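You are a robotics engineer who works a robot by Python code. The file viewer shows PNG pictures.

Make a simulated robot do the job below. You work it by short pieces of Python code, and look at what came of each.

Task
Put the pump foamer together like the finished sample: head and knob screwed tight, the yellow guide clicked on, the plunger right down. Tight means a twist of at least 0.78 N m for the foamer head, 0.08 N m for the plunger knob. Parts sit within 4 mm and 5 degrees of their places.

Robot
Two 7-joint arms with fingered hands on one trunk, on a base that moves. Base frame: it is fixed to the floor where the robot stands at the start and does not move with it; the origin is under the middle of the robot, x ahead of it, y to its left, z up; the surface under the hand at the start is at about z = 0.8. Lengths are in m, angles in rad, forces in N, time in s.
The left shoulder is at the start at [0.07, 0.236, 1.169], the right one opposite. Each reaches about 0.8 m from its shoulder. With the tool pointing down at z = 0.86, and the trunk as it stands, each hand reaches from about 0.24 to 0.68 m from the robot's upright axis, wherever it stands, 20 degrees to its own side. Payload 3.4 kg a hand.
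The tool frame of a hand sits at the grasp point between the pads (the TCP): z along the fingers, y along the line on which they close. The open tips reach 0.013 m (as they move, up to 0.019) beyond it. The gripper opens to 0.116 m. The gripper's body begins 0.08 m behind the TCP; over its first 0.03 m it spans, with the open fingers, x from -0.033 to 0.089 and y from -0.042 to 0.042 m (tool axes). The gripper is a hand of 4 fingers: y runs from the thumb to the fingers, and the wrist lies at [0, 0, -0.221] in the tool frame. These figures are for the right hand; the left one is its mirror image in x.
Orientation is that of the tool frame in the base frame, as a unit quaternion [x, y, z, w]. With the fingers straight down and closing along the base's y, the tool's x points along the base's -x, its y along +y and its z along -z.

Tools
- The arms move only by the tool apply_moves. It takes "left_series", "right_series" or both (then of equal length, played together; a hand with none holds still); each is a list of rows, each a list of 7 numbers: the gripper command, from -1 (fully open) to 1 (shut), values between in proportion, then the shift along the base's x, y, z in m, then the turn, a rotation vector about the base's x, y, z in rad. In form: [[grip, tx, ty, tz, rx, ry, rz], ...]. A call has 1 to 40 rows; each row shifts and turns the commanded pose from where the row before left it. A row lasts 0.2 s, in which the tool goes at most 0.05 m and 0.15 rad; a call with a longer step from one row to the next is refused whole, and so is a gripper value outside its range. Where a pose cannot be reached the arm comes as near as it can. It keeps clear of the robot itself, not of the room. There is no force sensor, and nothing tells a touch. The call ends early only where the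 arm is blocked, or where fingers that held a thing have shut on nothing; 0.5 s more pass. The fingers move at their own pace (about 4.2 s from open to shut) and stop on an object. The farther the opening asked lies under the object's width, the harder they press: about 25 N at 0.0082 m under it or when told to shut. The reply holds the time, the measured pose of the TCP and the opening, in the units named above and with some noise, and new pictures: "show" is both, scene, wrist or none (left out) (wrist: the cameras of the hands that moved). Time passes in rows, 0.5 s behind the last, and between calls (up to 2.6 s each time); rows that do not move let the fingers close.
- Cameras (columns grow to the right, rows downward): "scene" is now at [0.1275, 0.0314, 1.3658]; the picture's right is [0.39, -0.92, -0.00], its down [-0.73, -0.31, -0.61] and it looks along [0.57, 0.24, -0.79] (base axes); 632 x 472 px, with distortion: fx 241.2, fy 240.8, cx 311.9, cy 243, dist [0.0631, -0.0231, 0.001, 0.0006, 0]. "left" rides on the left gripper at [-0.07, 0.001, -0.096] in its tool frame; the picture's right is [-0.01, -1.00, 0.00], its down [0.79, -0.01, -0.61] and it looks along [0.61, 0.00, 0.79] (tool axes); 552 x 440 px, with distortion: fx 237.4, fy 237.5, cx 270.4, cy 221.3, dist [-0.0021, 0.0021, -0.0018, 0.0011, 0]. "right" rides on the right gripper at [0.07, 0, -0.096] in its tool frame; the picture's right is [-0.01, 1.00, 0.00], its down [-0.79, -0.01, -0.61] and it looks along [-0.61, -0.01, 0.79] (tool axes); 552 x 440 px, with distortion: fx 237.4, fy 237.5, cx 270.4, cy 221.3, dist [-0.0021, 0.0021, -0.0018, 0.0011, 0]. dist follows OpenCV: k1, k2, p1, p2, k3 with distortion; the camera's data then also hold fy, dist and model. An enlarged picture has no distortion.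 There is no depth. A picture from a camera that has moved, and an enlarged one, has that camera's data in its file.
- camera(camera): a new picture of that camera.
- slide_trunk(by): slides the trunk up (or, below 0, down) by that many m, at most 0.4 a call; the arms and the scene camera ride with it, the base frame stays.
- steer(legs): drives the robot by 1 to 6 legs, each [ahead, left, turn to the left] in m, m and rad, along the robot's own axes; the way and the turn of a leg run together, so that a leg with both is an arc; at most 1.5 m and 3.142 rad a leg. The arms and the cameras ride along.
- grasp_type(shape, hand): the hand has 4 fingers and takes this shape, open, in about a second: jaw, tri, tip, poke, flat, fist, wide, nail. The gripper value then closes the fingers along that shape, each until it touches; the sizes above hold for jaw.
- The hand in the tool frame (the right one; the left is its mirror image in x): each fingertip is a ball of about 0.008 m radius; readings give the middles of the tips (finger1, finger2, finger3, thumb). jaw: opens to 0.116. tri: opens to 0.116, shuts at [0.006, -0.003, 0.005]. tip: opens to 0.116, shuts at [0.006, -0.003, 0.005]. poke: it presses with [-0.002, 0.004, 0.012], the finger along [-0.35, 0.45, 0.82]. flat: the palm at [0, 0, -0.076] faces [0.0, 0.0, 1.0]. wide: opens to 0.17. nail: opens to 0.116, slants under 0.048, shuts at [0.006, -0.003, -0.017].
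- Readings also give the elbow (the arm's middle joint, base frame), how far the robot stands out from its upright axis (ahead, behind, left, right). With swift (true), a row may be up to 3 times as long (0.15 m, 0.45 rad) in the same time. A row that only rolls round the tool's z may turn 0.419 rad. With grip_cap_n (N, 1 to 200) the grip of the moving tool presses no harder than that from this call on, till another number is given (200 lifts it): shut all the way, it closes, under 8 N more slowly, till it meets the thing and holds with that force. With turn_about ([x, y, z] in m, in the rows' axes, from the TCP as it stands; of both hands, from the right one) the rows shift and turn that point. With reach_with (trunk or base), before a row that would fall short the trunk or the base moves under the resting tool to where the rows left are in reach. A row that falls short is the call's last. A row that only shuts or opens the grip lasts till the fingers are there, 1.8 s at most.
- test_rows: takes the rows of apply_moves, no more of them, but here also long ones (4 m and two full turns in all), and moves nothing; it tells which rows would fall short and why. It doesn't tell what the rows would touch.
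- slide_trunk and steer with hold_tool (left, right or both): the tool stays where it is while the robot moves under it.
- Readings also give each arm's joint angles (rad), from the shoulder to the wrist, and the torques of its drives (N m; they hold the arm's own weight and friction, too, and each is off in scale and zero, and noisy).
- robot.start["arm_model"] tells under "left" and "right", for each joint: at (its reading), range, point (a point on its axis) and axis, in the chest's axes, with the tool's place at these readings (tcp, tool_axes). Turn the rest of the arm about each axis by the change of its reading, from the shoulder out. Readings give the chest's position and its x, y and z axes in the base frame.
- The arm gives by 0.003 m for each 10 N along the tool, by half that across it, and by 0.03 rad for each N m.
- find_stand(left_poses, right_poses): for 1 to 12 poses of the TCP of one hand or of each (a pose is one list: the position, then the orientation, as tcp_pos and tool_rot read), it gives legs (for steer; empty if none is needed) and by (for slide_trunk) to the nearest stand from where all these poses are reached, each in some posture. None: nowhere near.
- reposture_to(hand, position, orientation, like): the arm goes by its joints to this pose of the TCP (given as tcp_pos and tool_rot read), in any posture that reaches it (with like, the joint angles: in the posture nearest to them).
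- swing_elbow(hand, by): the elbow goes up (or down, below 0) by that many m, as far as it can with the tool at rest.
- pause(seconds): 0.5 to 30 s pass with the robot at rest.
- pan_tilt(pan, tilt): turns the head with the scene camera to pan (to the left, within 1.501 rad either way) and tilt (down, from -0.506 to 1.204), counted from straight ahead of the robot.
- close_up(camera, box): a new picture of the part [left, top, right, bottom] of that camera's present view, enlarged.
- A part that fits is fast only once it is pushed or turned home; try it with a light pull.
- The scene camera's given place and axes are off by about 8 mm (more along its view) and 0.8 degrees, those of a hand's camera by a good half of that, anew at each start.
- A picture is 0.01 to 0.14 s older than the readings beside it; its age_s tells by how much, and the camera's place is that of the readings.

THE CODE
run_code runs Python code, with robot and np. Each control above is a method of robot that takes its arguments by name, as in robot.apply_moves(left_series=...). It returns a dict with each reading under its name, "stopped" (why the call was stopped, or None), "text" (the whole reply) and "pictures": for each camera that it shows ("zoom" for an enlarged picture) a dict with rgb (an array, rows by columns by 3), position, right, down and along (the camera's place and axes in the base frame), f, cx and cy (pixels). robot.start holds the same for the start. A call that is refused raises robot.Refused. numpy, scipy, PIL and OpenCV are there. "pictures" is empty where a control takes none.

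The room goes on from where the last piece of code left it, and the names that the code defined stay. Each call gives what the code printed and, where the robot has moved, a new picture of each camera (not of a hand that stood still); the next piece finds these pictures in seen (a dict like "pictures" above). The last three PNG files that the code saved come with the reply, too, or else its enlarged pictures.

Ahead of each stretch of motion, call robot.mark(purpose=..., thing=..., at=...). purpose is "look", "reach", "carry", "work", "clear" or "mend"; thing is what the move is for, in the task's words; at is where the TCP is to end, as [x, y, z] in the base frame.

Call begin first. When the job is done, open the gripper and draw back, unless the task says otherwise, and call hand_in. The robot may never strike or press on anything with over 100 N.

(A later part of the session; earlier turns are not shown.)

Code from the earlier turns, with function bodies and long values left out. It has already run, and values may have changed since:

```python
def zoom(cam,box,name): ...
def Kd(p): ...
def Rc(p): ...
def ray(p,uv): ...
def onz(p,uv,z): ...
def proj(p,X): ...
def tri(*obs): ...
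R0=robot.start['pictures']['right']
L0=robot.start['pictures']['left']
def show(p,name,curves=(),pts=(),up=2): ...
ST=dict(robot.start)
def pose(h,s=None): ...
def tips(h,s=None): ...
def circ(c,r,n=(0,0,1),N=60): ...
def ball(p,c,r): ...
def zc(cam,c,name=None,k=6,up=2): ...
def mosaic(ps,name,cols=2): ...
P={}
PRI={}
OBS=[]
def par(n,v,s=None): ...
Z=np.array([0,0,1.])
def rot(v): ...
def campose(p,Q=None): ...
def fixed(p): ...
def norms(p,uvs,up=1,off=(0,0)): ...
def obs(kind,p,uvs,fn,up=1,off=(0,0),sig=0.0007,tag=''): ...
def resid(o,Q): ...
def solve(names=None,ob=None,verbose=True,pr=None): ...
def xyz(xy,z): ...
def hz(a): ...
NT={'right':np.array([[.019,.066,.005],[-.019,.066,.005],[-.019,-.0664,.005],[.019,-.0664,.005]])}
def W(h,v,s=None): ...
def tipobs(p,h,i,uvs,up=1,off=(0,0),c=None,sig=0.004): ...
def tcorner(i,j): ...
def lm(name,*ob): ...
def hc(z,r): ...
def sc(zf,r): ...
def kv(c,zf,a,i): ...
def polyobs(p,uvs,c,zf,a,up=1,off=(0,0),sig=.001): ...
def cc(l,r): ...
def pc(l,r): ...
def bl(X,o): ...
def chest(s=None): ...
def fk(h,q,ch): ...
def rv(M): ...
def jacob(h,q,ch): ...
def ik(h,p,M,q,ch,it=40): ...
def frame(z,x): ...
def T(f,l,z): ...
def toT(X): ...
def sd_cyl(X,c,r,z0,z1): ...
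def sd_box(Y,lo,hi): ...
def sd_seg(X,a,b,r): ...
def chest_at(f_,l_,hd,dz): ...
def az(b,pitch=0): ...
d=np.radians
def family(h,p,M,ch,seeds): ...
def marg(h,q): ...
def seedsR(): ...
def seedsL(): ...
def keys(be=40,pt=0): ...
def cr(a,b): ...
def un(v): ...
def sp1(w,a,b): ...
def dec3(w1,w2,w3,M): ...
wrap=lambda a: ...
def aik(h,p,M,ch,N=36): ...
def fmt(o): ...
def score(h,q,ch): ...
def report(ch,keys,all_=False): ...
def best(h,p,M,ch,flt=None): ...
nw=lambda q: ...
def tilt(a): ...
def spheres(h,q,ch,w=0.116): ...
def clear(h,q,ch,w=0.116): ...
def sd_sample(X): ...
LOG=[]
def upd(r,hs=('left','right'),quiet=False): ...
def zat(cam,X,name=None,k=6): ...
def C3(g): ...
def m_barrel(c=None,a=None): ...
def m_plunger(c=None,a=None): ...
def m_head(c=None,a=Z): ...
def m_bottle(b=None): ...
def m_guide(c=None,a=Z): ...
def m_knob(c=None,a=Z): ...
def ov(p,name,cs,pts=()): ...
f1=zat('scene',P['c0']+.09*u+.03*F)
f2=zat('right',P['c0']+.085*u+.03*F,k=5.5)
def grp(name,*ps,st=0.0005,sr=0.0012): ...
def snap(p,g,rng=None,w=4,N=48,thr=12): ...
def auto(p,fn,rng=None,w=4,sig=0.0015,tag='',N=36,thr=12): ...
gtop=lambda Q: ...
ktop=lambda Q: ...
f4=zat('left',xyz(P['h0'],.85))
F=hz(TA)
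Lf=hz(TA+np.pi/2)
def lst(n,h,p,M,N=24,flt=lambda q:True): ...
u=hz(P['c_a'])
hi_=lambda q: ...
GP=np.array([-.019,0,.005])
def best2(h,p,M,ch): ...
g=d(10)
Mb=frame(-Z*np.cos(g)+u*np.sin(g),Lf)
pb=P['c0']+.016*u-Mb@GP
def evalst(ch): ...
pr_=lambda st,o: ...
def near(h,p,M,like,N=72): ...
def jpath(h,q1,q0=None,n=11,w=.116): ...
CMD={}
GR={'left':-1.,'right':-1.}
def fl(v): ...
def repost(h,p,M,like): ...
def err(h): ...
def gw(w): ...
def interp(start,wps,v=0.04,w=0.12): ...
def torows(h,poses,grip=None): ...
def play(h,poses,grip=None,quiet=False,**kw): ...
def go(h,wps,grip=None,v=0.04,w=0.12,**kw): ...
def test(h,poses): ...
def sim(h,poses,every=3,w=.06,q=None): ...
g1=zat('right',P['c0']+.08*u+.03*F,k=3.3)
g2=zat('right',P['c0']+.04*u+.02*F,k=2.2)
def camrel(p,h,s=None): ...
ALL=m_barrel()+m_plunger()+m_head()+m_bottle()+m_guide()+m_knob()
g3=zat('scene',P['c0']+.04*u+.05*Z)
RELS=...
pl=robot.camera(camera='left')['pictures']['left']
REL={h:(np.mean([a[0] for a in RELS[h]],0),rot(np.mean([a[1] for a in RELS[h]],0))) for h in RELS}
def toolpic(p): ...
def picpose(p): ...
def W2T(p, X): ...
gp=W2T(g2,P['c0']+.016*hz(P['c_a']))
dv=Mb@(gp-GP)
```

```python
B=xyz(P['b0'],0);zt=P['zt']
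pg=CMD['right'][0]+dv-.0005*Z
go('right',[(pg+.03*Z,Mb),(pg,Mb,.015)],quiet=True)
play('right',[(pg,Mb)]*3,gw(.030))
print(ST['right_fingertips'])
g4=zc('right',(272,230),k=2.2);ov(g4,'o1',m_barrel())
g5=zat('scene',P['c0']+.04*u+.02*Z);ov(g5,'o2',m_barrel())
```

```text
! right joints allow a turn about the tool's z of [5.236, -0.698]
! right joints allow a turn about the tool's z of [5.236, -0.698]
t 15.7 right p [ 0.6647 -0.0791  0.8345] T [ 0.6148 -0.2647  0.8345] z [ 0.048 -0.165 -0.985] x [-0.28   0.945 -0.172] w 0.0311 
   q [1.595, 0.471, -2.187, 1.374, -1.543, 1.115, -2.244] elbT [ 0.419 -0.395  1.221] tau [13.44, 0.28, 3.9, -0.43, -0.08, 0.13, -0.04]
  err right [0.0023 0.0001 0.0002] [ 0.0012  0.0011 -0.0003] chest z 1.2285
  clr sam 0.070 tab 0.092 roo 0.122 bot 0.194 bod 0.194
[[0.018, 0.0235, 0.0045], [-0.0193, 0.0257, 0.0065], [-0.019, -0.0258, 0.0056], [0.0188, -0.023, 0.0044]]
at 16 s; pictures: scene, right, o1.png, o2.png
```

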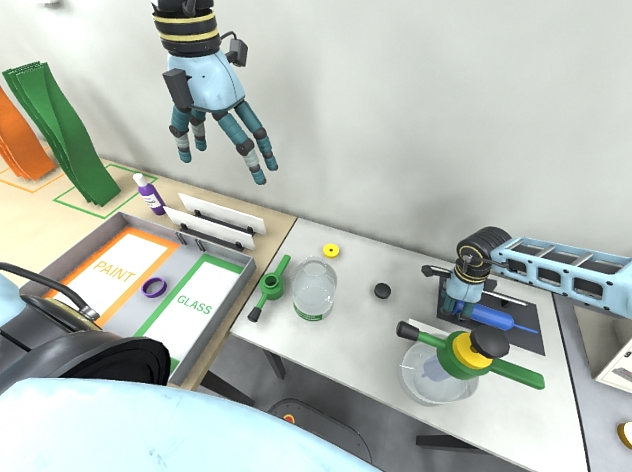

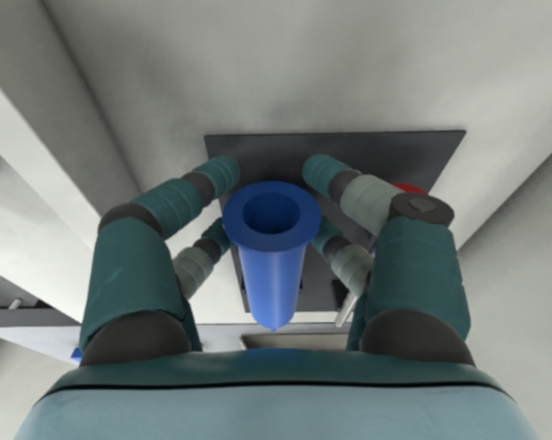

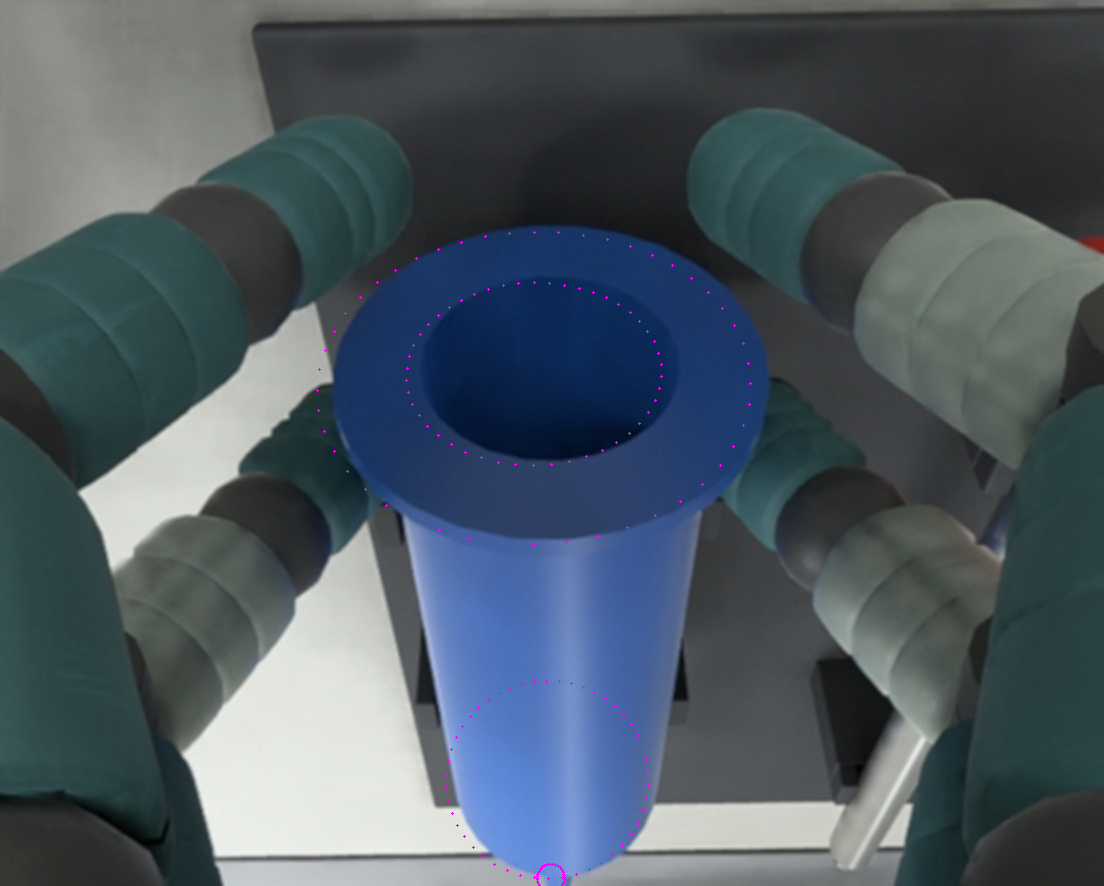

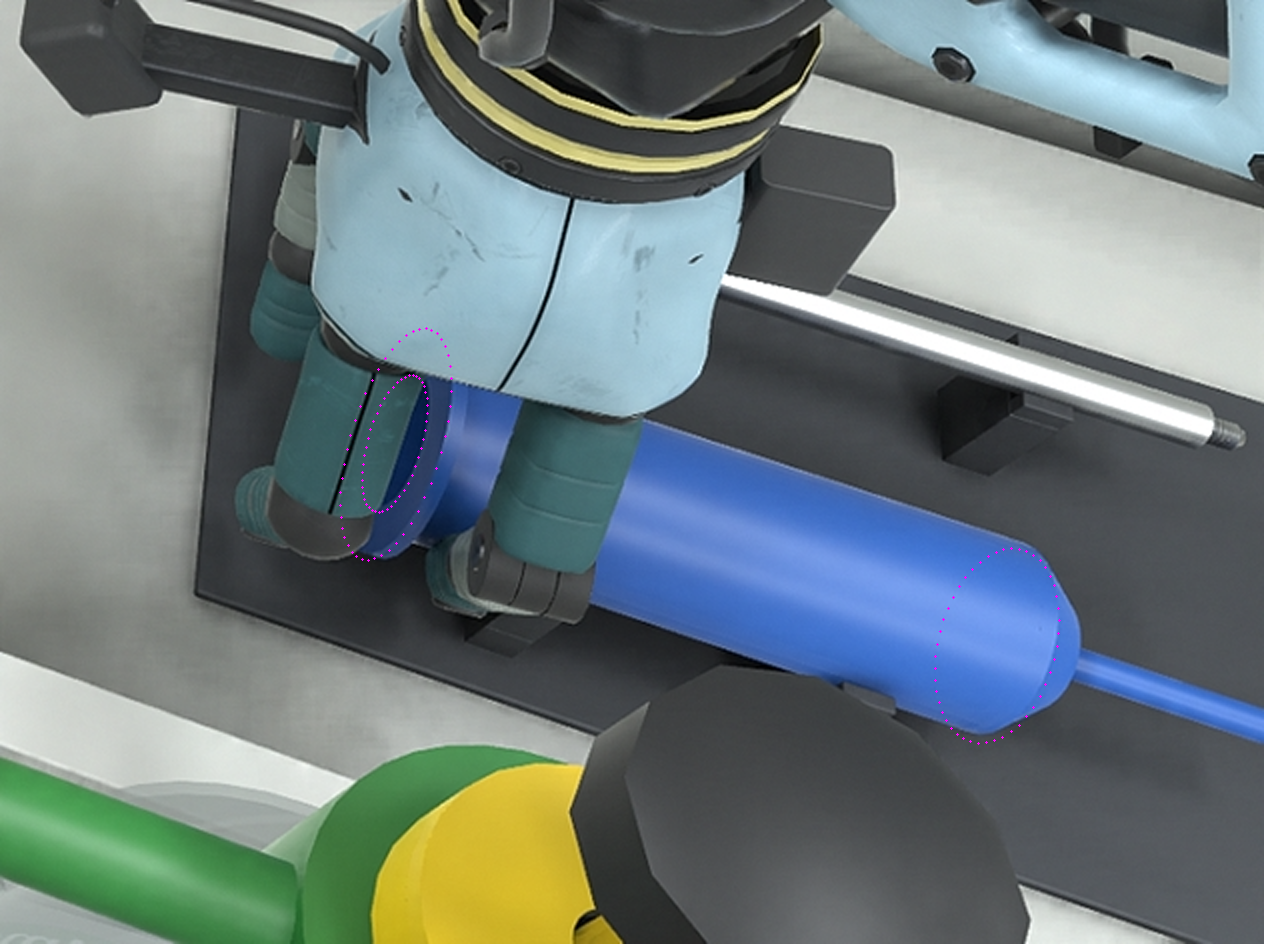

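```python
robot.mark(purpose='carry',thing='blue pump barrel',at=fl(B+1.02*Z))
go('right',[(pg+.008*Z,Mb),(pg+.024*Z,Mb),(pg+.06*Z,Mb,.02)])
print(ST['right_fingertips'])
def bez(pts,t):
    pts=[np.array(p,float) for p in pts]
    while len(pts)>1: pts=[a+(b-a)*t for a,b in zip(pts[:-1],pts[1:])]
    return pts[0]
def curve(pts,M0,M1,t0=0.,t1=1.,v=0.04,w=0.12,Mf=None):
    a=rv(M1@M0.T); ts=np.linspace(0,1,401)
    s=np.clip((ts-t0)/(t1-t0),0,1); s=0.5*s+0.5*s*s*(3-2*s)
    ps=np.array([bez(pts,t) for t in ts]); Ms=[Mf(x) if Mf else rot(a*x)@M0 for x in s]
    c=np.r_[0,np.cumsum([max(np.linalg.norm(ps[i+1]-ps[i])/v,np.linalg.norm(rv(Ms[i+1]@Ms[i].T))/w) for i in range(400)])]
    n=int(np.ceil(c[-1]))+1; st=np.r_[.5,np.ones(max(n-2,0)),.5]; tg=np.cumsum(st)/st.sum()*c[-1]
    ix=[int(np.argmin(abs(c-x))) for x in tg];ix[-1]=400
    return [(ps[i],Ms[i]) for i in ix]
Mi=frame(az(d(38),g),Z);pup=B+1.18*Z-Mi@GP
p0=CMD['right'][0]
pth=curve([p0,p0+.25*Z,T(.57,-.1,1.22),pup],Mb,Mi,.08,.97)
qe=sim('right',pth,2);test('right',pth)
sim('right',interp(pth[-1],[(B+1.001*Z-Mi@GP,Mi)]),2,q=qe)
g6=zat('scene',P['c0']+.07*u+.06*Z,k=5);ov(g6,'o2',m_barrel(P['c0']+.06*Z))
```

```text
! right joints allow a turn about the tool's z of [5.236, -0.698]
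t 17.1 right p [ 0.6619 -0.0806  0.8935] T [ 0.6117 -0.2653  0.8935] z [ 0.049 -0.164 -0.985] x [-0.28   0.945 -0.171] w 0.0313 
   q [1.719, 0.543, -2.147, 1.494, -1.508, 1.218, -2.241] elbT [ 0.407 -0.412  1.251] tau [14.77, 0.88, 4.69, -0.96, -0.13, 0.28, -0.11]
  err right [-0.0005 -0.0014 -0.0008] [ 0.0028 -0.0001 -0.0002] chest z 1.2285
  clr sam 0.082 tab 0.151 roo 0.124 bot 0.201 bod 0.201
[[0.018, 0.0235, 0.0045], [-0.0192, 0.0246, 0.0059], [-0.0192, -0.0264, 0.0042], [0.0188, -0.023, 0.0044]]
0  [ 0.613 -0.264  0.913] [ 1.75  0.55 -2.13  1.51 -1.49  1.25 -2.25] elb [ 0.41 -0.41  1.26] sam 0.078 tab 0.169 roo 0.118 bot 0.205 bod 0.201
2  [ 0.61  -0.255  0.991] [ 1.9   0.63 -2.06  1.61 -1.4   1.35 -2.23] elb [ 0.39 -0.43  1.29] sam 0.095 tab 0.248 roo 0.121 bot 0.234 bod 0.205
4  [ 0.604 -0.232  1.059] [ 2.01  0.75 -1.97  1.73 -1.32  1.33 -2.13] elb [ 0.37 -0.46  1.31] sam 0.098 tab 0.316 roo 0.129 bot 0.269 bod 0.211
6  [ 0.595 -0.203  1.106] [ 2.07  0.86 -1.89  1.86 -1.28  1.23 -1.98] elb [ 0.34 -0.48  1.32] sam 0.095 tab 0.359 roo 0.142 bot 0.299 bod 0.206
8  [ 0.585 -0.171  1.14 ] [ 2.1   0.94 -1.84  1.99 -1.3   1.08 -1.79] elb [ 0.33 -0.49  1.32] sam 0.103 tab 0.380 roo 0.155 bot 0.306 bod 0.193
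10  [ 0.573 -0.135  1.165] [ 2.13  0.99 -1.82  2.14 -1.42  0.9  -1.52] elb [ 0.32 -0.5   1.31] sam 0.118 tab 0.387 roo 0.168 bot 0.296 bod 0.171
12  [ 0.558 -0.093  1.184] [ 2.15  0.98 -1.84  2.3  -1.74  0.73 -1.07] elb [ 0.32 -0.5   1.32] sam 0.125 tab 0.387 roo 0.185 bot 0.276 bod 0.138
14  [ 0.54  -0.045  1.197] [ 2.08  0.86 -1.79  2.42 -2.28  0.76 -0.42] elb [ 0.34 -0.48  1.32] sam 0.131 tab 0.380 roo 0.206 bot 0.241 bod 0.101
16  [0.514 0.02  1.203] [ 1.91  0.56 -1.71  2.45 -2.73  1.11  0.06] elb [ 0.4  -0.41  1.31] sam 0.146 tab 0.366 roo 0.235 bot 0.196 bod 0.065
18  [0.491 0.072 1.2  ] [ 1.93  0.27 -1.74  2.37 -2.83  1.32  0.26] elb [ 0.42 -0.34  1.32] sam 0.147 tab 0.356 roo 0.260 bot 0.175 bod 0.035
every row is in reach
right fingertips at the last pose, as now bent (base frame): [[0.474, 0.202, 1.217], [0.472, 0.196, 1.18], [0.43, 0.225, 1.18], [0.436, 0.228, 1.217]]
0  [0.491 0.072 1.164] [ 2.35  0.04 -2.06  2.36 -2.83  1.23  0.79] elb [ 0.37 -0.28  1.41] sam 0.155 tab 0.320 roo 0.260 bot 0.142 bod 0.035
2 E [0.491 0.072 1.092] [ 2.52 -0.37 -2.24  2.3  -2.83  1.3   1.24] elb [ 0.33 -0.17  1.42] sam 0.112 tab 0.252 roo 0.256 bot 0.084 bod 0.013
3 E [0.491 0.072 1.056] [ 2.34 -0.37 -2.26  2.25 -2.83  1.37  1.14] elb [ 0.36 -0.17  1.39] sam 0.102 tab 0.226 roo 0.233 bot 0.068 bod 0.025
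4 E [0.491 0.072 1.021] [ 2.21 -0.37 -2.27  2.2  -2.83  1.41  1.05] elb [ 0.38 -0.17  1.36] sam 0.095 tab 0.203 roo 0.212 bot 0.057 bod 0.022
at 17 s; pictures: scene, right, o2.png
```

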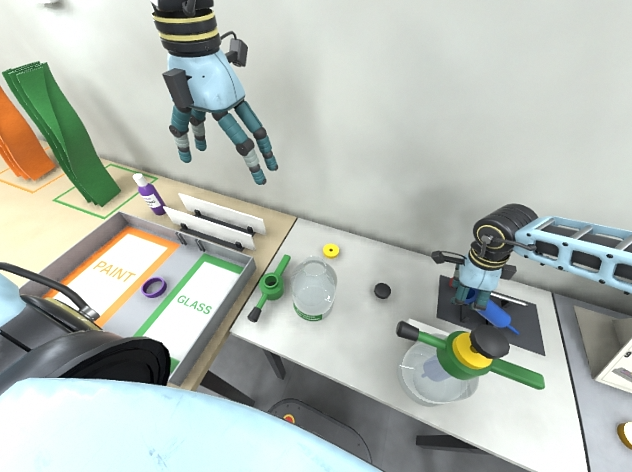

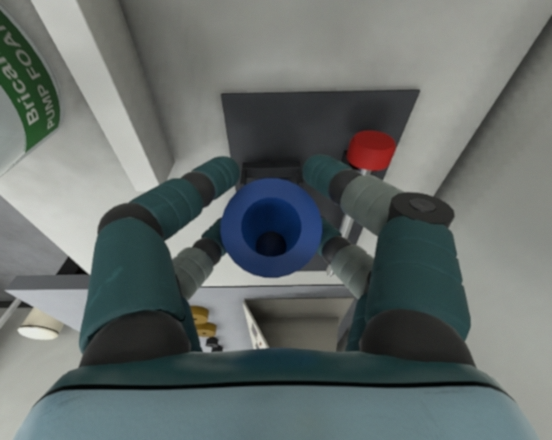

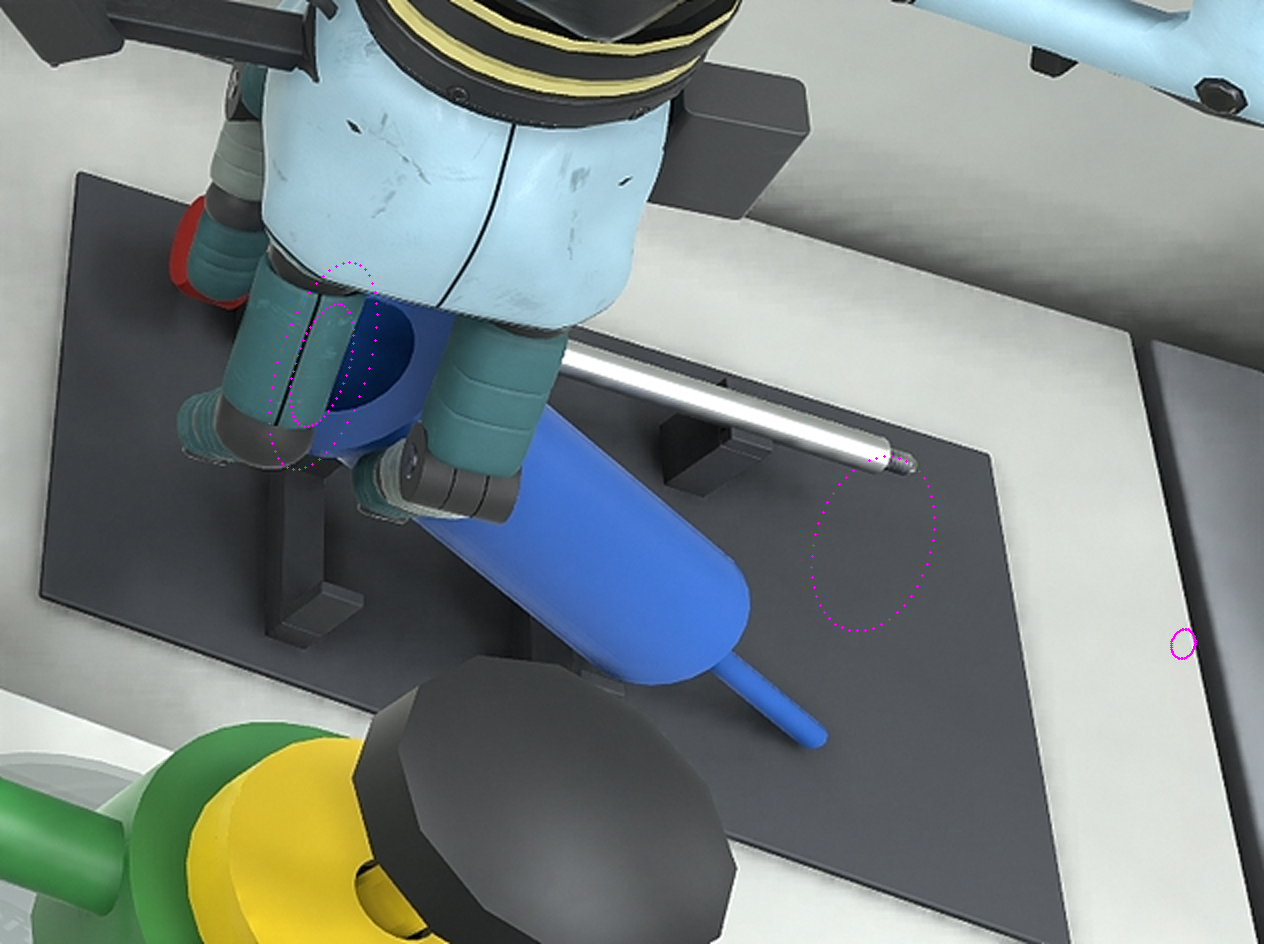

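```python
print('tip',bl(onz(fixed(g6),(817/2,738/2),0.8055),P['c0']),'grip',bl(W('right',GP),P['c0']))
u=hz(P['c_a'])
def gpath(poses): return [(p-M@GP,M) for p,M in poses]
G0=CMD['right'][0]+Mb@GP;c_=xyz(P['c0'],0)
for be,pt in ((55,45),(65,55)):
    Mi=frame(az(d(be),d(pt)),Z);a_=rv(Mi@Mb.T);Mm=rot(a_*.35)@Mb
    A_=gpath(curve([G0,c_+.05*u+.955*Z,c_+.125*u+.97*Z],Mb,Mm,v=.02))
    B_=gpath(curve([c_+.125*u+.97*Z,c_+.13*u+1.13*Z,T(.58,-.1,1.2),B+1.175*Z],Mm,Mi,0,.9,v=.03))
    C_=gpath(interp((B+1.175*Z,Mi),[(B+1.001*Z,Mi)]))
    print(len(A_),len(B_));sim('right',A_+B_+C_,4,w=.03)
```

```text
tip [0.1597 0.0006 0.8055] grip [0.0169 0.0005 0.8918]
8 21
0  [ 0.613 -0.269  0.903] [ 1.74  0.57 -2.14  1.51 -1.5   1.22 -2.25] elb [ 0.41 -0.42  1.25] sam 0.084 tab 0.160 roo 0.123 bot 0.208 bod 0.203
4  [ 0.614 -0.328  0.96 ] [ 1.85  0.9  -2.09  1.63 -1.41  1.19 -2.36] elb [ 0.35 -0.49  1.27] sam 0.118 tab 0.218 roo 0.122 bot 0.306 bod 0.234
8  [ 0.615 -0.375  0.992] [ 1.9   1.07 -2.05  1.61 -1.33  1.21 -2.49] elb [ 0.31 -0.52  1.27] sam 0.133 tab 0.249 roo 0.122 bot 0.375 bod 0.250
12  [ 0.608 -0.321  1.092] [ 2.05  1.1  -1.94  1.72 -1.2   1.3  -2.29] elb [ 0.3  -0.52  1.29] sam 0.143 tab 0.344 roo 0.131 bot 0.390 bod 0.249
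16  [ 0.592 -0.225  1.151] [ 2.12  1.04 -1.86  1.88 -1.14  1.18 -1.95] elb [ 0.31 -0.51  1.31] sam 0.122 tab 0.391 roo 0.151 bot 0.359 bod 0.221
20  [ 0.569 -0.119  1.183] [ 2.18  0.89 -1.82  2.01 -1.19  0.97 -1.54] elb [ 0.33 -0.48  1.33] sam 0.146 tab 0.411 roo 0.178 bot 0.304 bod 0.178
24  [ 0.536 -0.011  1.196] [ 2.25  0.61 -1.82  2.07 -1.37  0.77 -1.04] elb [ 0.36 -0.43  1.37] sam 0.178 tab 0.414 roo 0.214 bot 0.253 bod 0.133
28  [0.498 0.081 1.192] [ 2.32  0.29 -1.8   2.   -1.51  0.71 -0.67] elb [ 0.37 -0.34  1.41] sam 0.211 tab 0.407 roo 0.253 bot 0.220 bod 0.090
32  [0.498 0.081 1.053] [ 2.11  0.17 -2.03  2.09 -2.18  0.61 -0.16] elb [ 0.41 -0.31  1.36] sam 0.119 tab 0.268 roo 0.240 bot 0.088 bod 0.112
33  [0.498 0.081 1.018] [ 2.    0.15 -2.07  2.07 -2.34  0.63 -0.09] elb [ 0.42 -0.31  1.33] sam 0.102 tab 0.233 roo 0.217 bot 0.059 bod 0.124
8 21
0  [ 0.613 -0.269  0.903] [ 1.74  0.56 -2.14  1.51 -1.5   1.23 -2.25] elb [ 0.41 -0.42  1.25] sam 0.084 tab 0.160 roo 0.123 bot 0.208 bod 0.203
4  [ 0.613 -0.328  0.959] [ 1.85  0.86 -2.09  1.6  -1.4   1.23 -2.39] elb [ 0.36 -0.48  1.27] sam 0.118 tab 0.217 roo 0.122 bot 0.301 bod 0.231
8  [ 0.614 -0.374  0.991] [ 1.9   1.02 -2.06  1.58 -1.33  1.27 -2.52] elb [ 0.32 -0.51  1.27] sam 0.133 tab 0.249 roo 0.122 bot 0.367 bod 0.245
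12  [ 0.607 -0.32   1.091] [ 2.05  1.02 -1.95  1.65 -1.19  1.38 -2.36] elb [ 0.32 -0.51  1.3 ] sam 0.142 tab 0.346 roo 0.129 bot 0.379 bod 0.242
16  [ 0.591 -0.223  1.149] [ 2.12  0.93 -1.86  1.76 -1.08  1.31 -2.07] elb [ 0.33 -0.49  1.32] sam 0.126 tab 0.398 roo 0.147 bot 0.356 bod 0.220
20  [ 0.568 -0.117  1.181] [ 2.16  0.76 -1.8   1.85 -1.05  1.14 -1.75] elb [ 0.35 -0.46  1.34] sam 0.150 tab 0.413 roo 0.172 bot 0.305 bod 0.186
24  [ 0.536 -0.007  1.194] [ 2.21  0.52 -1.77  1.87 -1.1   0.95 -1.42] elb [ 0.37 -0.4   1.37] sam 0.194 tab 0.420 roo 0.206 bot 0.260 bod 0.151
28  [0.498 0.085 1.19 ] [ 2.26  0.23 -1.76  1.8  -1.15  0.85 -1.17] elb [ 0.38 -0.33  1.4 ] sam 0.205 tab 0.421 roo 0.245 bot 0.231 bod 0.110
32  [0.498 0.085 1.051] [ 2.17  0.12 -2.05  1.92 -1.52  0.51 -0.87] elb [ 0.4  -0.3   1.37] sam 0.132 tab 0.282 roo 0.239 bot 0.096 bod 0.118
33  [0.498 0.085 1.016] [ 2.13  0.06 -2.13  1.92 -1.66  0.44 -0.74] elb [ 0.41 -0.28  1.36] sam 0.114 tab 0.247 roo 0.213 bot 0.064 bod 0.121
at 17 s; pictures: none, as the robot has not moved
```

```python
Mi=frame(az(d(55),d(48)),Z);Mm=frame(az(d(85),d(70)),az(d(85)))
A_=gpath(curve([G0,c_+.052*u+.955*Z,c_+.135*u+.969*Z],Mb,Mm,v=.02))
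A2=gpath([(c_+.142*u+.974*Z,Mm),(c_+.144*u+.982*Z,Mm),(c_+.143*u+.997*Z,Mm),(c_+.14*u+1.015*Z,Mm)])
B_=gpath(curve([c_+.14*u+1.015*Z,c_+.13*u+1.13*Z,T(.58,-.1,1.2),B+1.175*Z],Mm,Mi,0,.9,v=.025))
C_=gpath(interp((B+1.175*Z,Mi),[(B+1.001*Z,Mi)]))
sim('right',A_+A2+B_+C_,6,w=.03)
play('right',A_+A2);print(ST['right_fingertips'])
g7=zat('scene',W('right',GP)-.06*Z,k=4);ov(g7,'o2',m_barrel(W('right',GP)+.016*Z,-Z))
```

```text
0  [ 0.613 -0.269  0.903] [ 1.73  0.57 -2.14  1.51 -1.49  1.22 -2.26] elb [ 0.41 -0.42  1.25] sam 0.084 tab 0.159 roo 0.123 bot 0.208 bod 0.203
6  [ 0.613 -0.359  0.973] [ 1.78  1.04 -1.99  1.5  -1.18  1.21 -2.74] elb [ 0.32 -0.51  1.25] sam 0.128 tab 0.227 roo 0.123 bot 0.367 bod 0.247
12  [ 0.613 -0.392  1.026] [ 1.85  1.1  -1.94  1.43 -1.09  1.36 -2.83] elb [ 0.31 -0.52  1.26] sam 0.151 tab 0.277 roo 0.091 bot 0.426 bod 0.252
18  [ 0.604 -0.309  1.123] [ 2.02  1.12 -1.86  1.65 -1.04  1.34 -2.42] elb [ 0.3  -0.52  1.28] sam 0.153 tab 0.365 roo 0.134 bot 0.415 bod 0.252
24  [ 0.582 -0.178  1.173] [ 2.12  1.   -1.82  1.91 -1.08  1.09 -1.86] elb [ 0.31 -0.5   1.31] sam 0.130 tab 0.404 roo 0.161 bot 0.340 bod 0.209
30  [ 0.547 -0.041  1.195] [ 2.23  0.68 -1.82  2.03 -1.26  0.85 -1.23] elb [ 0.35 -0.44  1.36] sam 0.170 tab 0.418 roo 0.201 bot 0.269 bod 0.149
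36  [0.498 0.082 1.191] [ 2.33  0.27 -1.8   1.95 -1.41  0.75 -0.75] elb [ 0.37 -0.34  1.41] sam 0.211 tab 0.412 roo 0.252 bot 0.224 bod 0.092
41  [0.498 0.082 1.017] [ 2.07  0.1  -2.1   2.04 -2.2   0.58 -0.14] elb [ 0.41 -0.29  1.35] sam 0.106 tab 0.238 roo 0.217 bot 0.060 bod 0.118
! right joints allow a turn about the tool's z of [5.934, -0.175]
t 21.1 right p [ 0.6984 -0.2025  1.0286] T [ 0.6121 -0.3926  1.0286] z [-0.069  0.339 -0.938] x [-0.185  0.92   0.346] w 0.0308 
   q [1.848, 1.112, -1.923, 1.433, -1.1, 1.367, -2.826] elbT [ 0.305 -0.526  1.259] tau [12.06, -1.37, 5.91, 0.01, 0.26, -0.14, -0.08]
  err right [-0.0005 -0.0009  0.0024] [ 0.0035  0.0013 -0.0022] chest z 1.2278
  clr sam 0.149 tab 0.279 roo 0.091 bot 0.427 bod 0.253
[[0.018, 0.0235, 0.0045], [-0.0192, 0.0246, 0.0059], [-0.0188, -0.0248, 0.0052], [0.0188, -0.023, 0.0044]]
at 21 s; pictures: scene, right, o2.png
```

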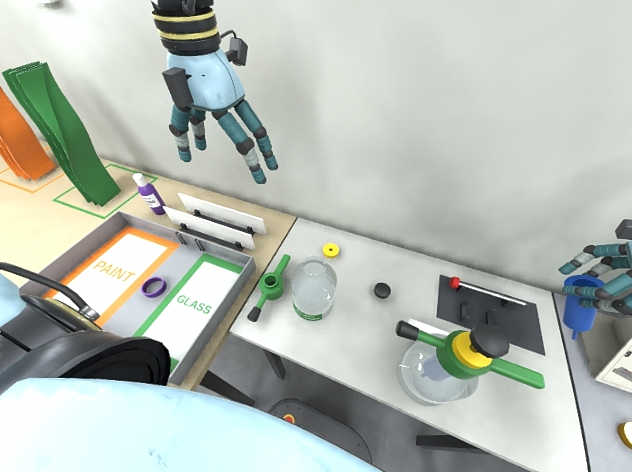

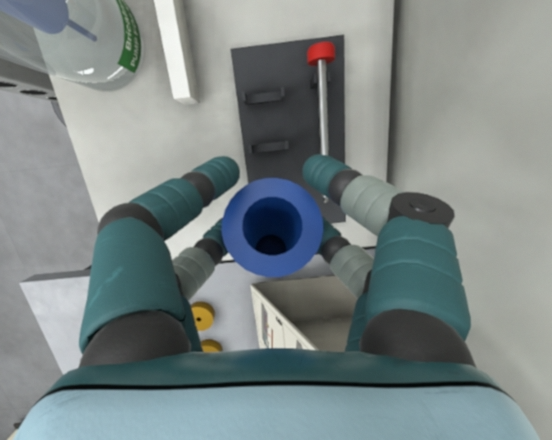

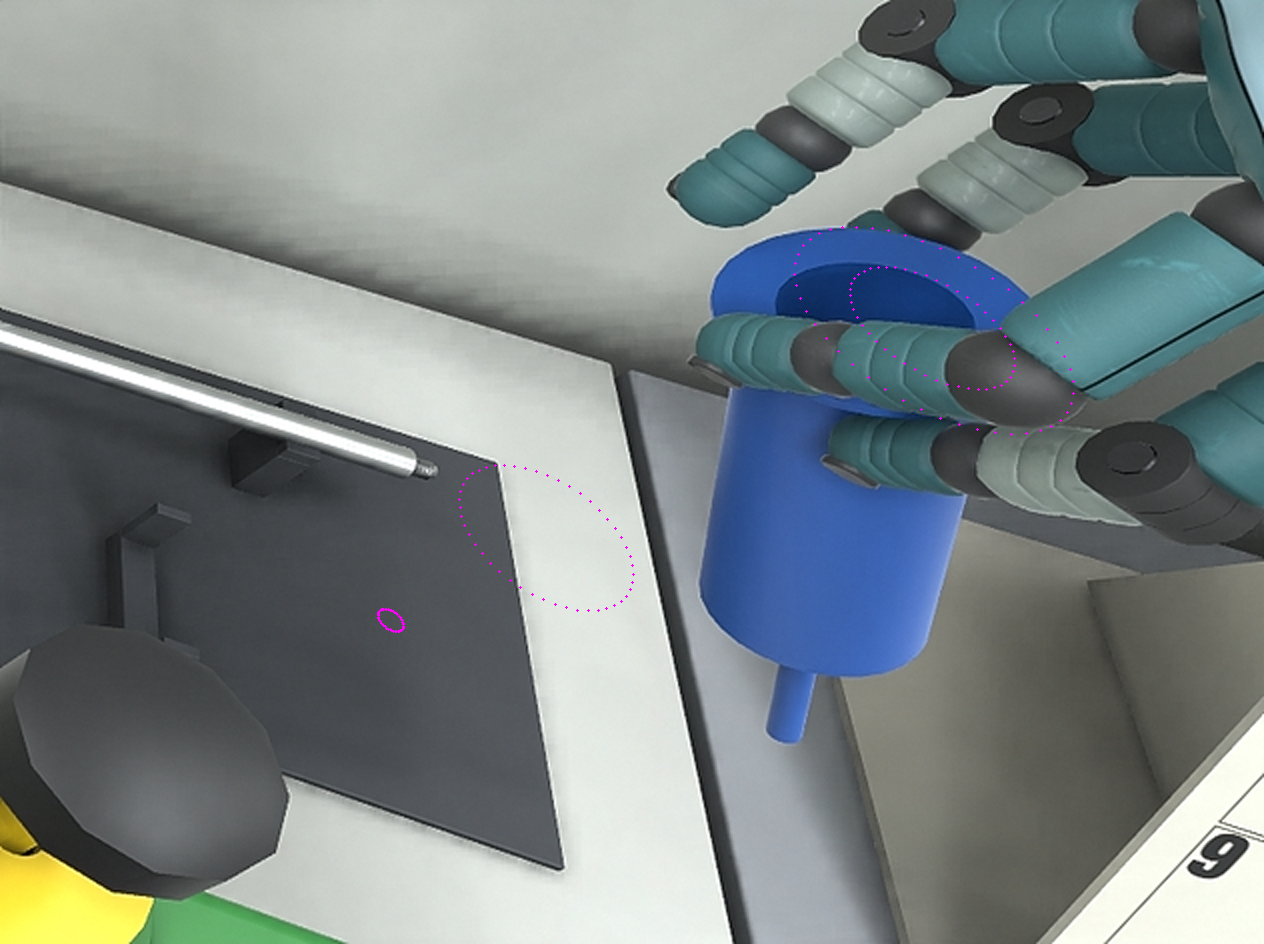

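```python
g8=zc('right',(272,228),k=3.6);t8=toolpic(g8)
def axv(a): return np.array([-np.cos(a[0])*np.cos(a[1]),np.sin(a[1]),np.sin(a[0])*np.cos(a[1])])
par('ic_a',[d(47),0]);par('ic_c',GP-.016*axv(P['ic_a']))
ov(t8,'o1',m_barrel(P['ic_c'],axv(P['ic_a'])))
a,A=picpose(g8)
# dip tip from the scene picture: nearest point of the ray to the hand's mid plane
o,v=ray(fixed(g7),(785/2,732/2));s=np.linspace(.4,.9,2000);X=o+np.outer(s,v);Y=(X-a)@A
i=np.argmin(abs(Y[:,1]));print(Y[i],np.linalg.norm(Y[i]-GP),np.degrees(np.arctan2(Y[i,2]-GP[2],-(Y[i,0]-GP[0]))))
```

```text
[-0.1487  0.      0.1093] 0.1664003237352964 38.81462385557355
at 21 s; pictures: o1.png
```

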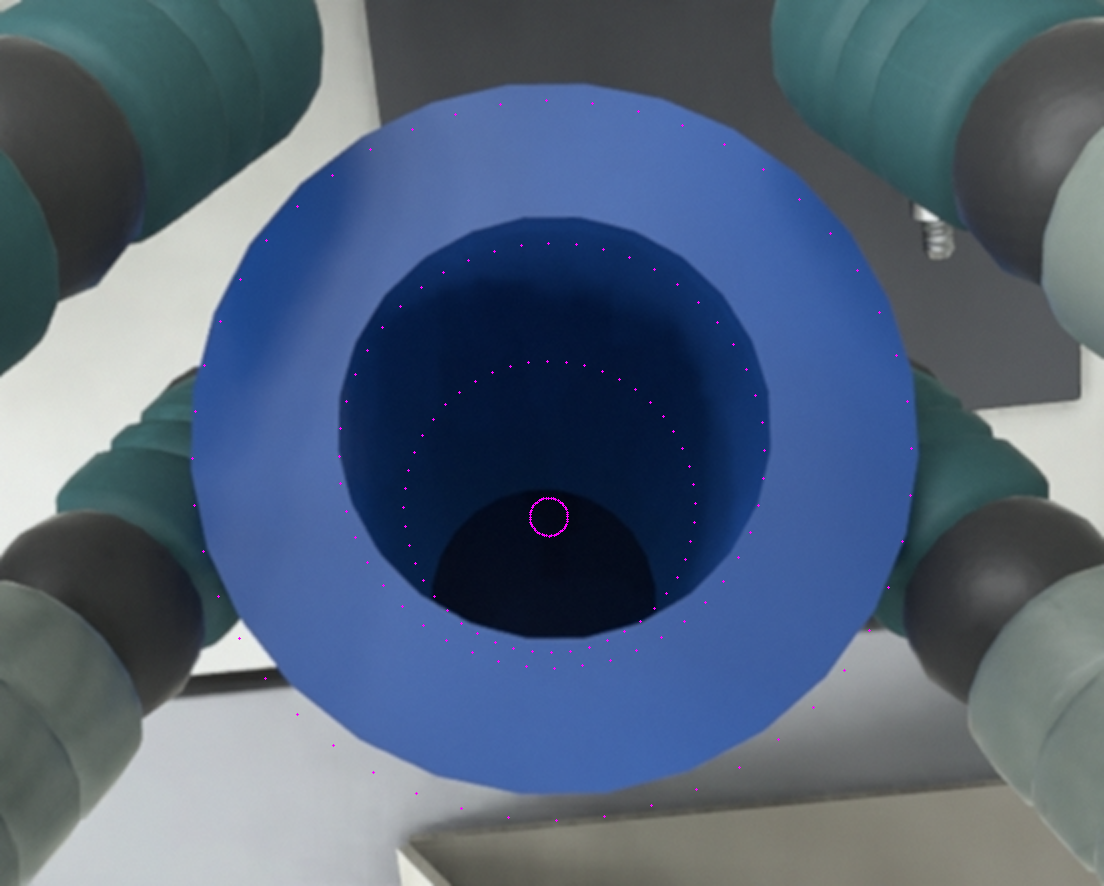

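```python
def local(fn,names,**kw):
    n=len(OBS);fn();ob=OBS[n:];del OBS[n:];solve(names,ob,**kw);return ob
def icc(l,r): return lambda Q:(Q['ic_c']+l*axv(Q['ic_a']),axv(Q['ic_a']),r)
def fit():
    obs('circ',t8,[(339,430),(375,305),(470,232),(553,217),(680,256),(770,430),(735,545),(640,622),(555,639),(420,590)],icc(0,.0154),2)
    obs('circ',t8,[(191,440),(250,245),(365,135),(550,82),(735,130),(850,235),(917,440),(865,635),(755,737),(555,795),(360,741),(250,635)],icc(0,.0258),2)
    obs('circ',t8,[(433,585),(460,526),(505,497),(545,489),(600,505),(640,546),(655,595)],icc(.115,.0154),2)
local(fit,['ic_c','ic_a']);print(np.degrees(P['ic_a']))
def align(Mnom,a_tool,target):
    v=Mnom@a_tool;x=np.cross(v,target);s=np.linalg.norm(x)
    return Mnom if s<1e-9 else rot(x/s*np.arctan2(s,v@target))@Mnom
Mi=align(frame(az(d(52),d(39)),Z),axv(P['ic_a']),-Z)
pup=B+1.195*Z-Mi@P['ic_c'];p0=CMD['right'][0]
B_=curve([p0,p0+.13*Z+.01*Lf,T(.58,-.1,1.21),pup],Mm,Mi,0,.9,v=.028)
sim('right',B_+interp(B_[-1],[(pup-.175*Z,Mi)]),5,w=.03)
cl=min((sd_sample(np.array([p+M@(P['ic_c']+l*axv(P['ic_a'])) for l in (0,.06,.12,.182)]))-[.026,.021,.021,.003]).min() for p,M in B_);print('barrel to sample',cl)
assert cl>.05
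play('right',B_);print(ST['right_fingertips'])
g9=zat('scene',B+1.07*Z,k=3.5);g10=zc('right',(272,228),k=1.6);a,A=picpose(g10)
ov(g9,'o1',m_barrel(a+A@P['ic_c'],A@axv(P['ic_a']))+m_bottle());ov(g10,'o2',m_barrel(a+A@P['ic_c'],A@axv(P['ic_a']))+m_bottle()+m_head())
```

```text
ic_c [-0.0054  0.0003 -0.0066] +- [0.0001 0.     0.0001]
ic_a [ 0.687  -0.0106] +- [0.0009 0.0008]
rms 1.199542254849787 bad: []
[39.3596 -0.6096]
0  [ 0.613 -0.39   1.04 ] [ 1.86  1.1  -1.91  1.42 -1.09  1.38 -2.81] elb [ 0.3  -0.52  1.26] sam 0.156 tab 0.290 roo 0.095 bot 0.431 bod 0.252
5  [ 0.6   -0.297  1.135] [ 2.02  1.16 -1.82  1.71 -1.03  1.28 -2.37] elb [ 0.29 -0.53  1.28] sam 0.148 tab 0.371 roo 0.140 bot 0.417 bod 0.255
10  [ 0.575 -0.169  1.178] [ 2.11  1.07 -1.8   2.02 -1.14  0.97 -1.78] elb [ 0.3  -0.52  1.3 ] sam 0.126 tab 0.399 roo 0.172 bot 0.335 bod 0.202
15  [ 0.541 -0.036  1.196] [ 2.23  0.75 -1.83  2.17 -1.51  0.72 -0.99] elb [ 0.34 -0.46  1.36] sam 0.158 tab 0.405 roo 0.212 bot 0.259 bod 0.134
20  [0.497 0.08  1.195] [ 2.28  0.32 -1.78  2.08 -1.77  0.73 -0.43] elb [ 0.37 -0.35  1.4 ] sam 0.210 tab 0.401 roo 0.256 bot 0.215 bod 0.084
25  [0.497 0.08  1.02 ] [ 1.89  0.2  -2.03  2.13 -2.56  0.77  0.02] elb [ 0.43 -0.32  1.3 ] sam 0.089 tab 0.226 roo 0.217 bot 0.056 bod 0.109
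barrel to sample 0.09635456745407435
! right joints allow a turn about the tool's z of [4.189, -2.618]
t 26.7 right p [0.4543 0.2181 1.1945] T [0.4975 0.0801 1.1945] z [ 0.287  0.715 -0.637] x [0.226 0.596 0.77 ] w 0.0307 
   q [2.304, 0.325, -1.792, 2.094, -1.763, 0.716, -0.424] elbT [ 0.367 -0.352  1.406] tau [10.3, 3.58, 5.13, -2.98, -0.52, -0.29, -0.1]
  err right [ 0.0002  0.0002 -0.0005] [-0.0037  0.0025  0.0009] chest z 1.2289
  clr sam 0.211 tab 0.401 roo 0.257 bot 0.215 bod 0.082
[[0.018, 0.0235, 0.0045], [-0.0192, 0.0246, 0.0059], [-0.0188, -0.0248, 0.0052], [0.0188, -0.023, 0.0044]]
at 27 s; pictures: scene, right, o1.png, o2.png
```

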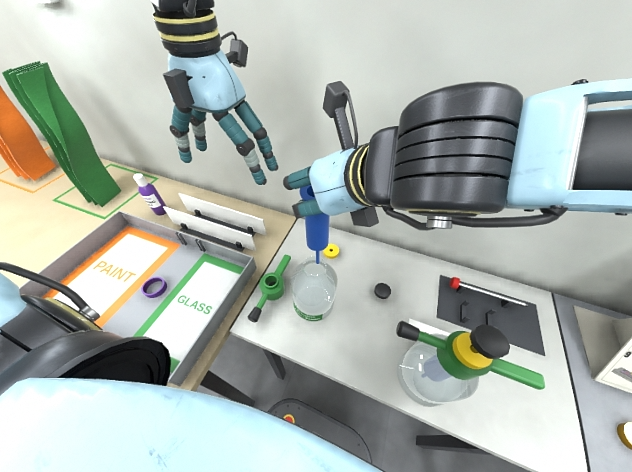

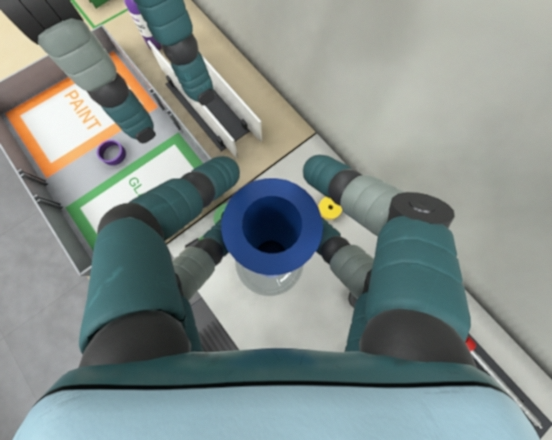

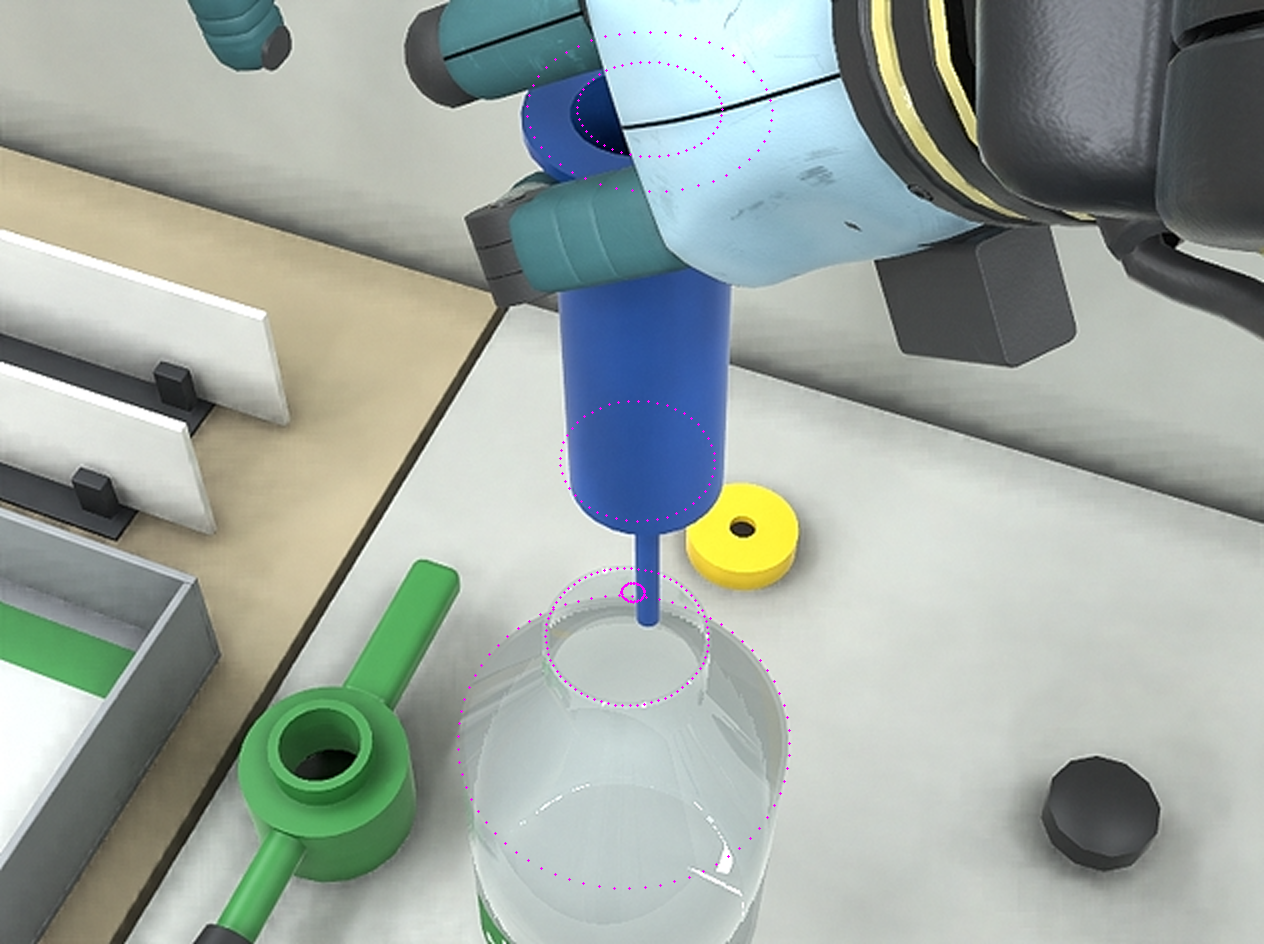

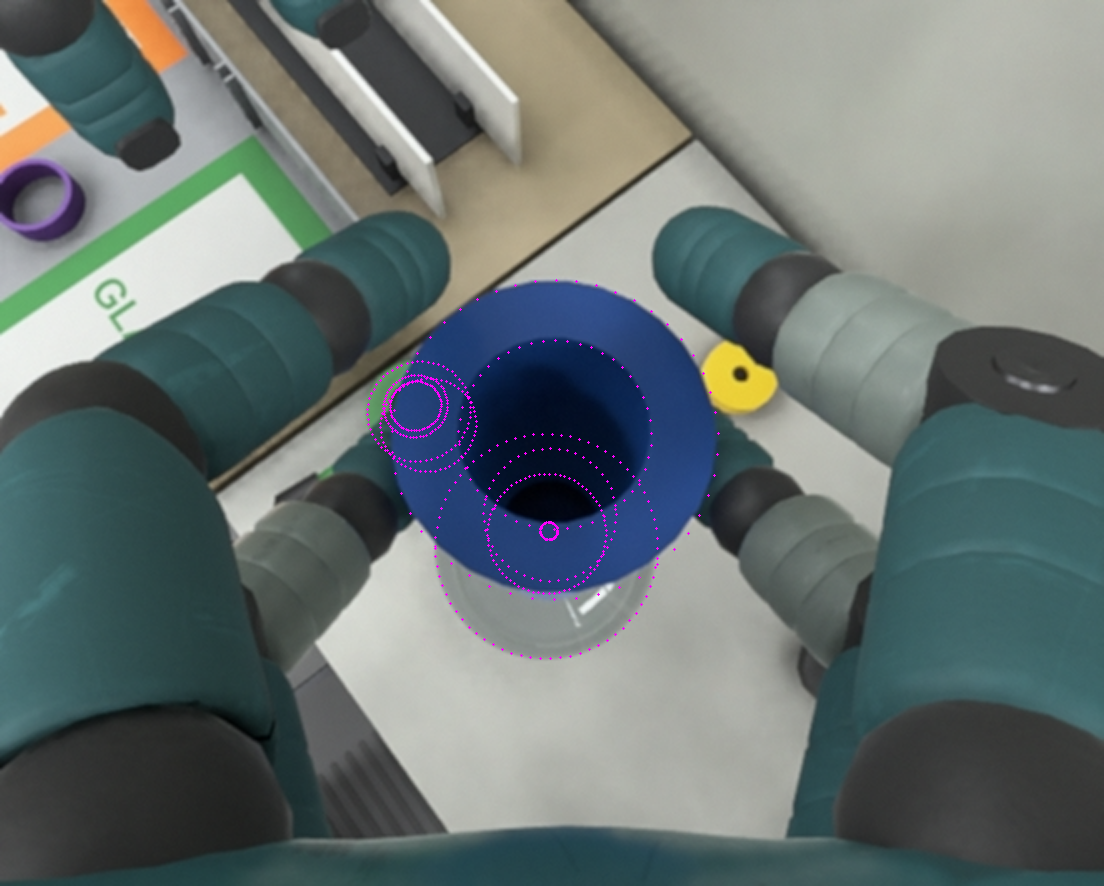

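```python
g11=zat('left',B+1.04*Z,k=2.2);ov(g11,'o1',m_barrel(a+A@P['ic_c'],A@axv(P['ic_a']))+m_bottle()+m_head())
g12=zc('right',(272,228),k=3.6);t8=toolpic(g12);t8['rgb']=(255*(t8['rgb']/255.)**.6).astype(np.uint8);ov(t8,'o2',m_barrel(P['ic_c'],axv(P['ic_a'])))
```

```text
at 27 s; pictures: o1.png, o2.png
```

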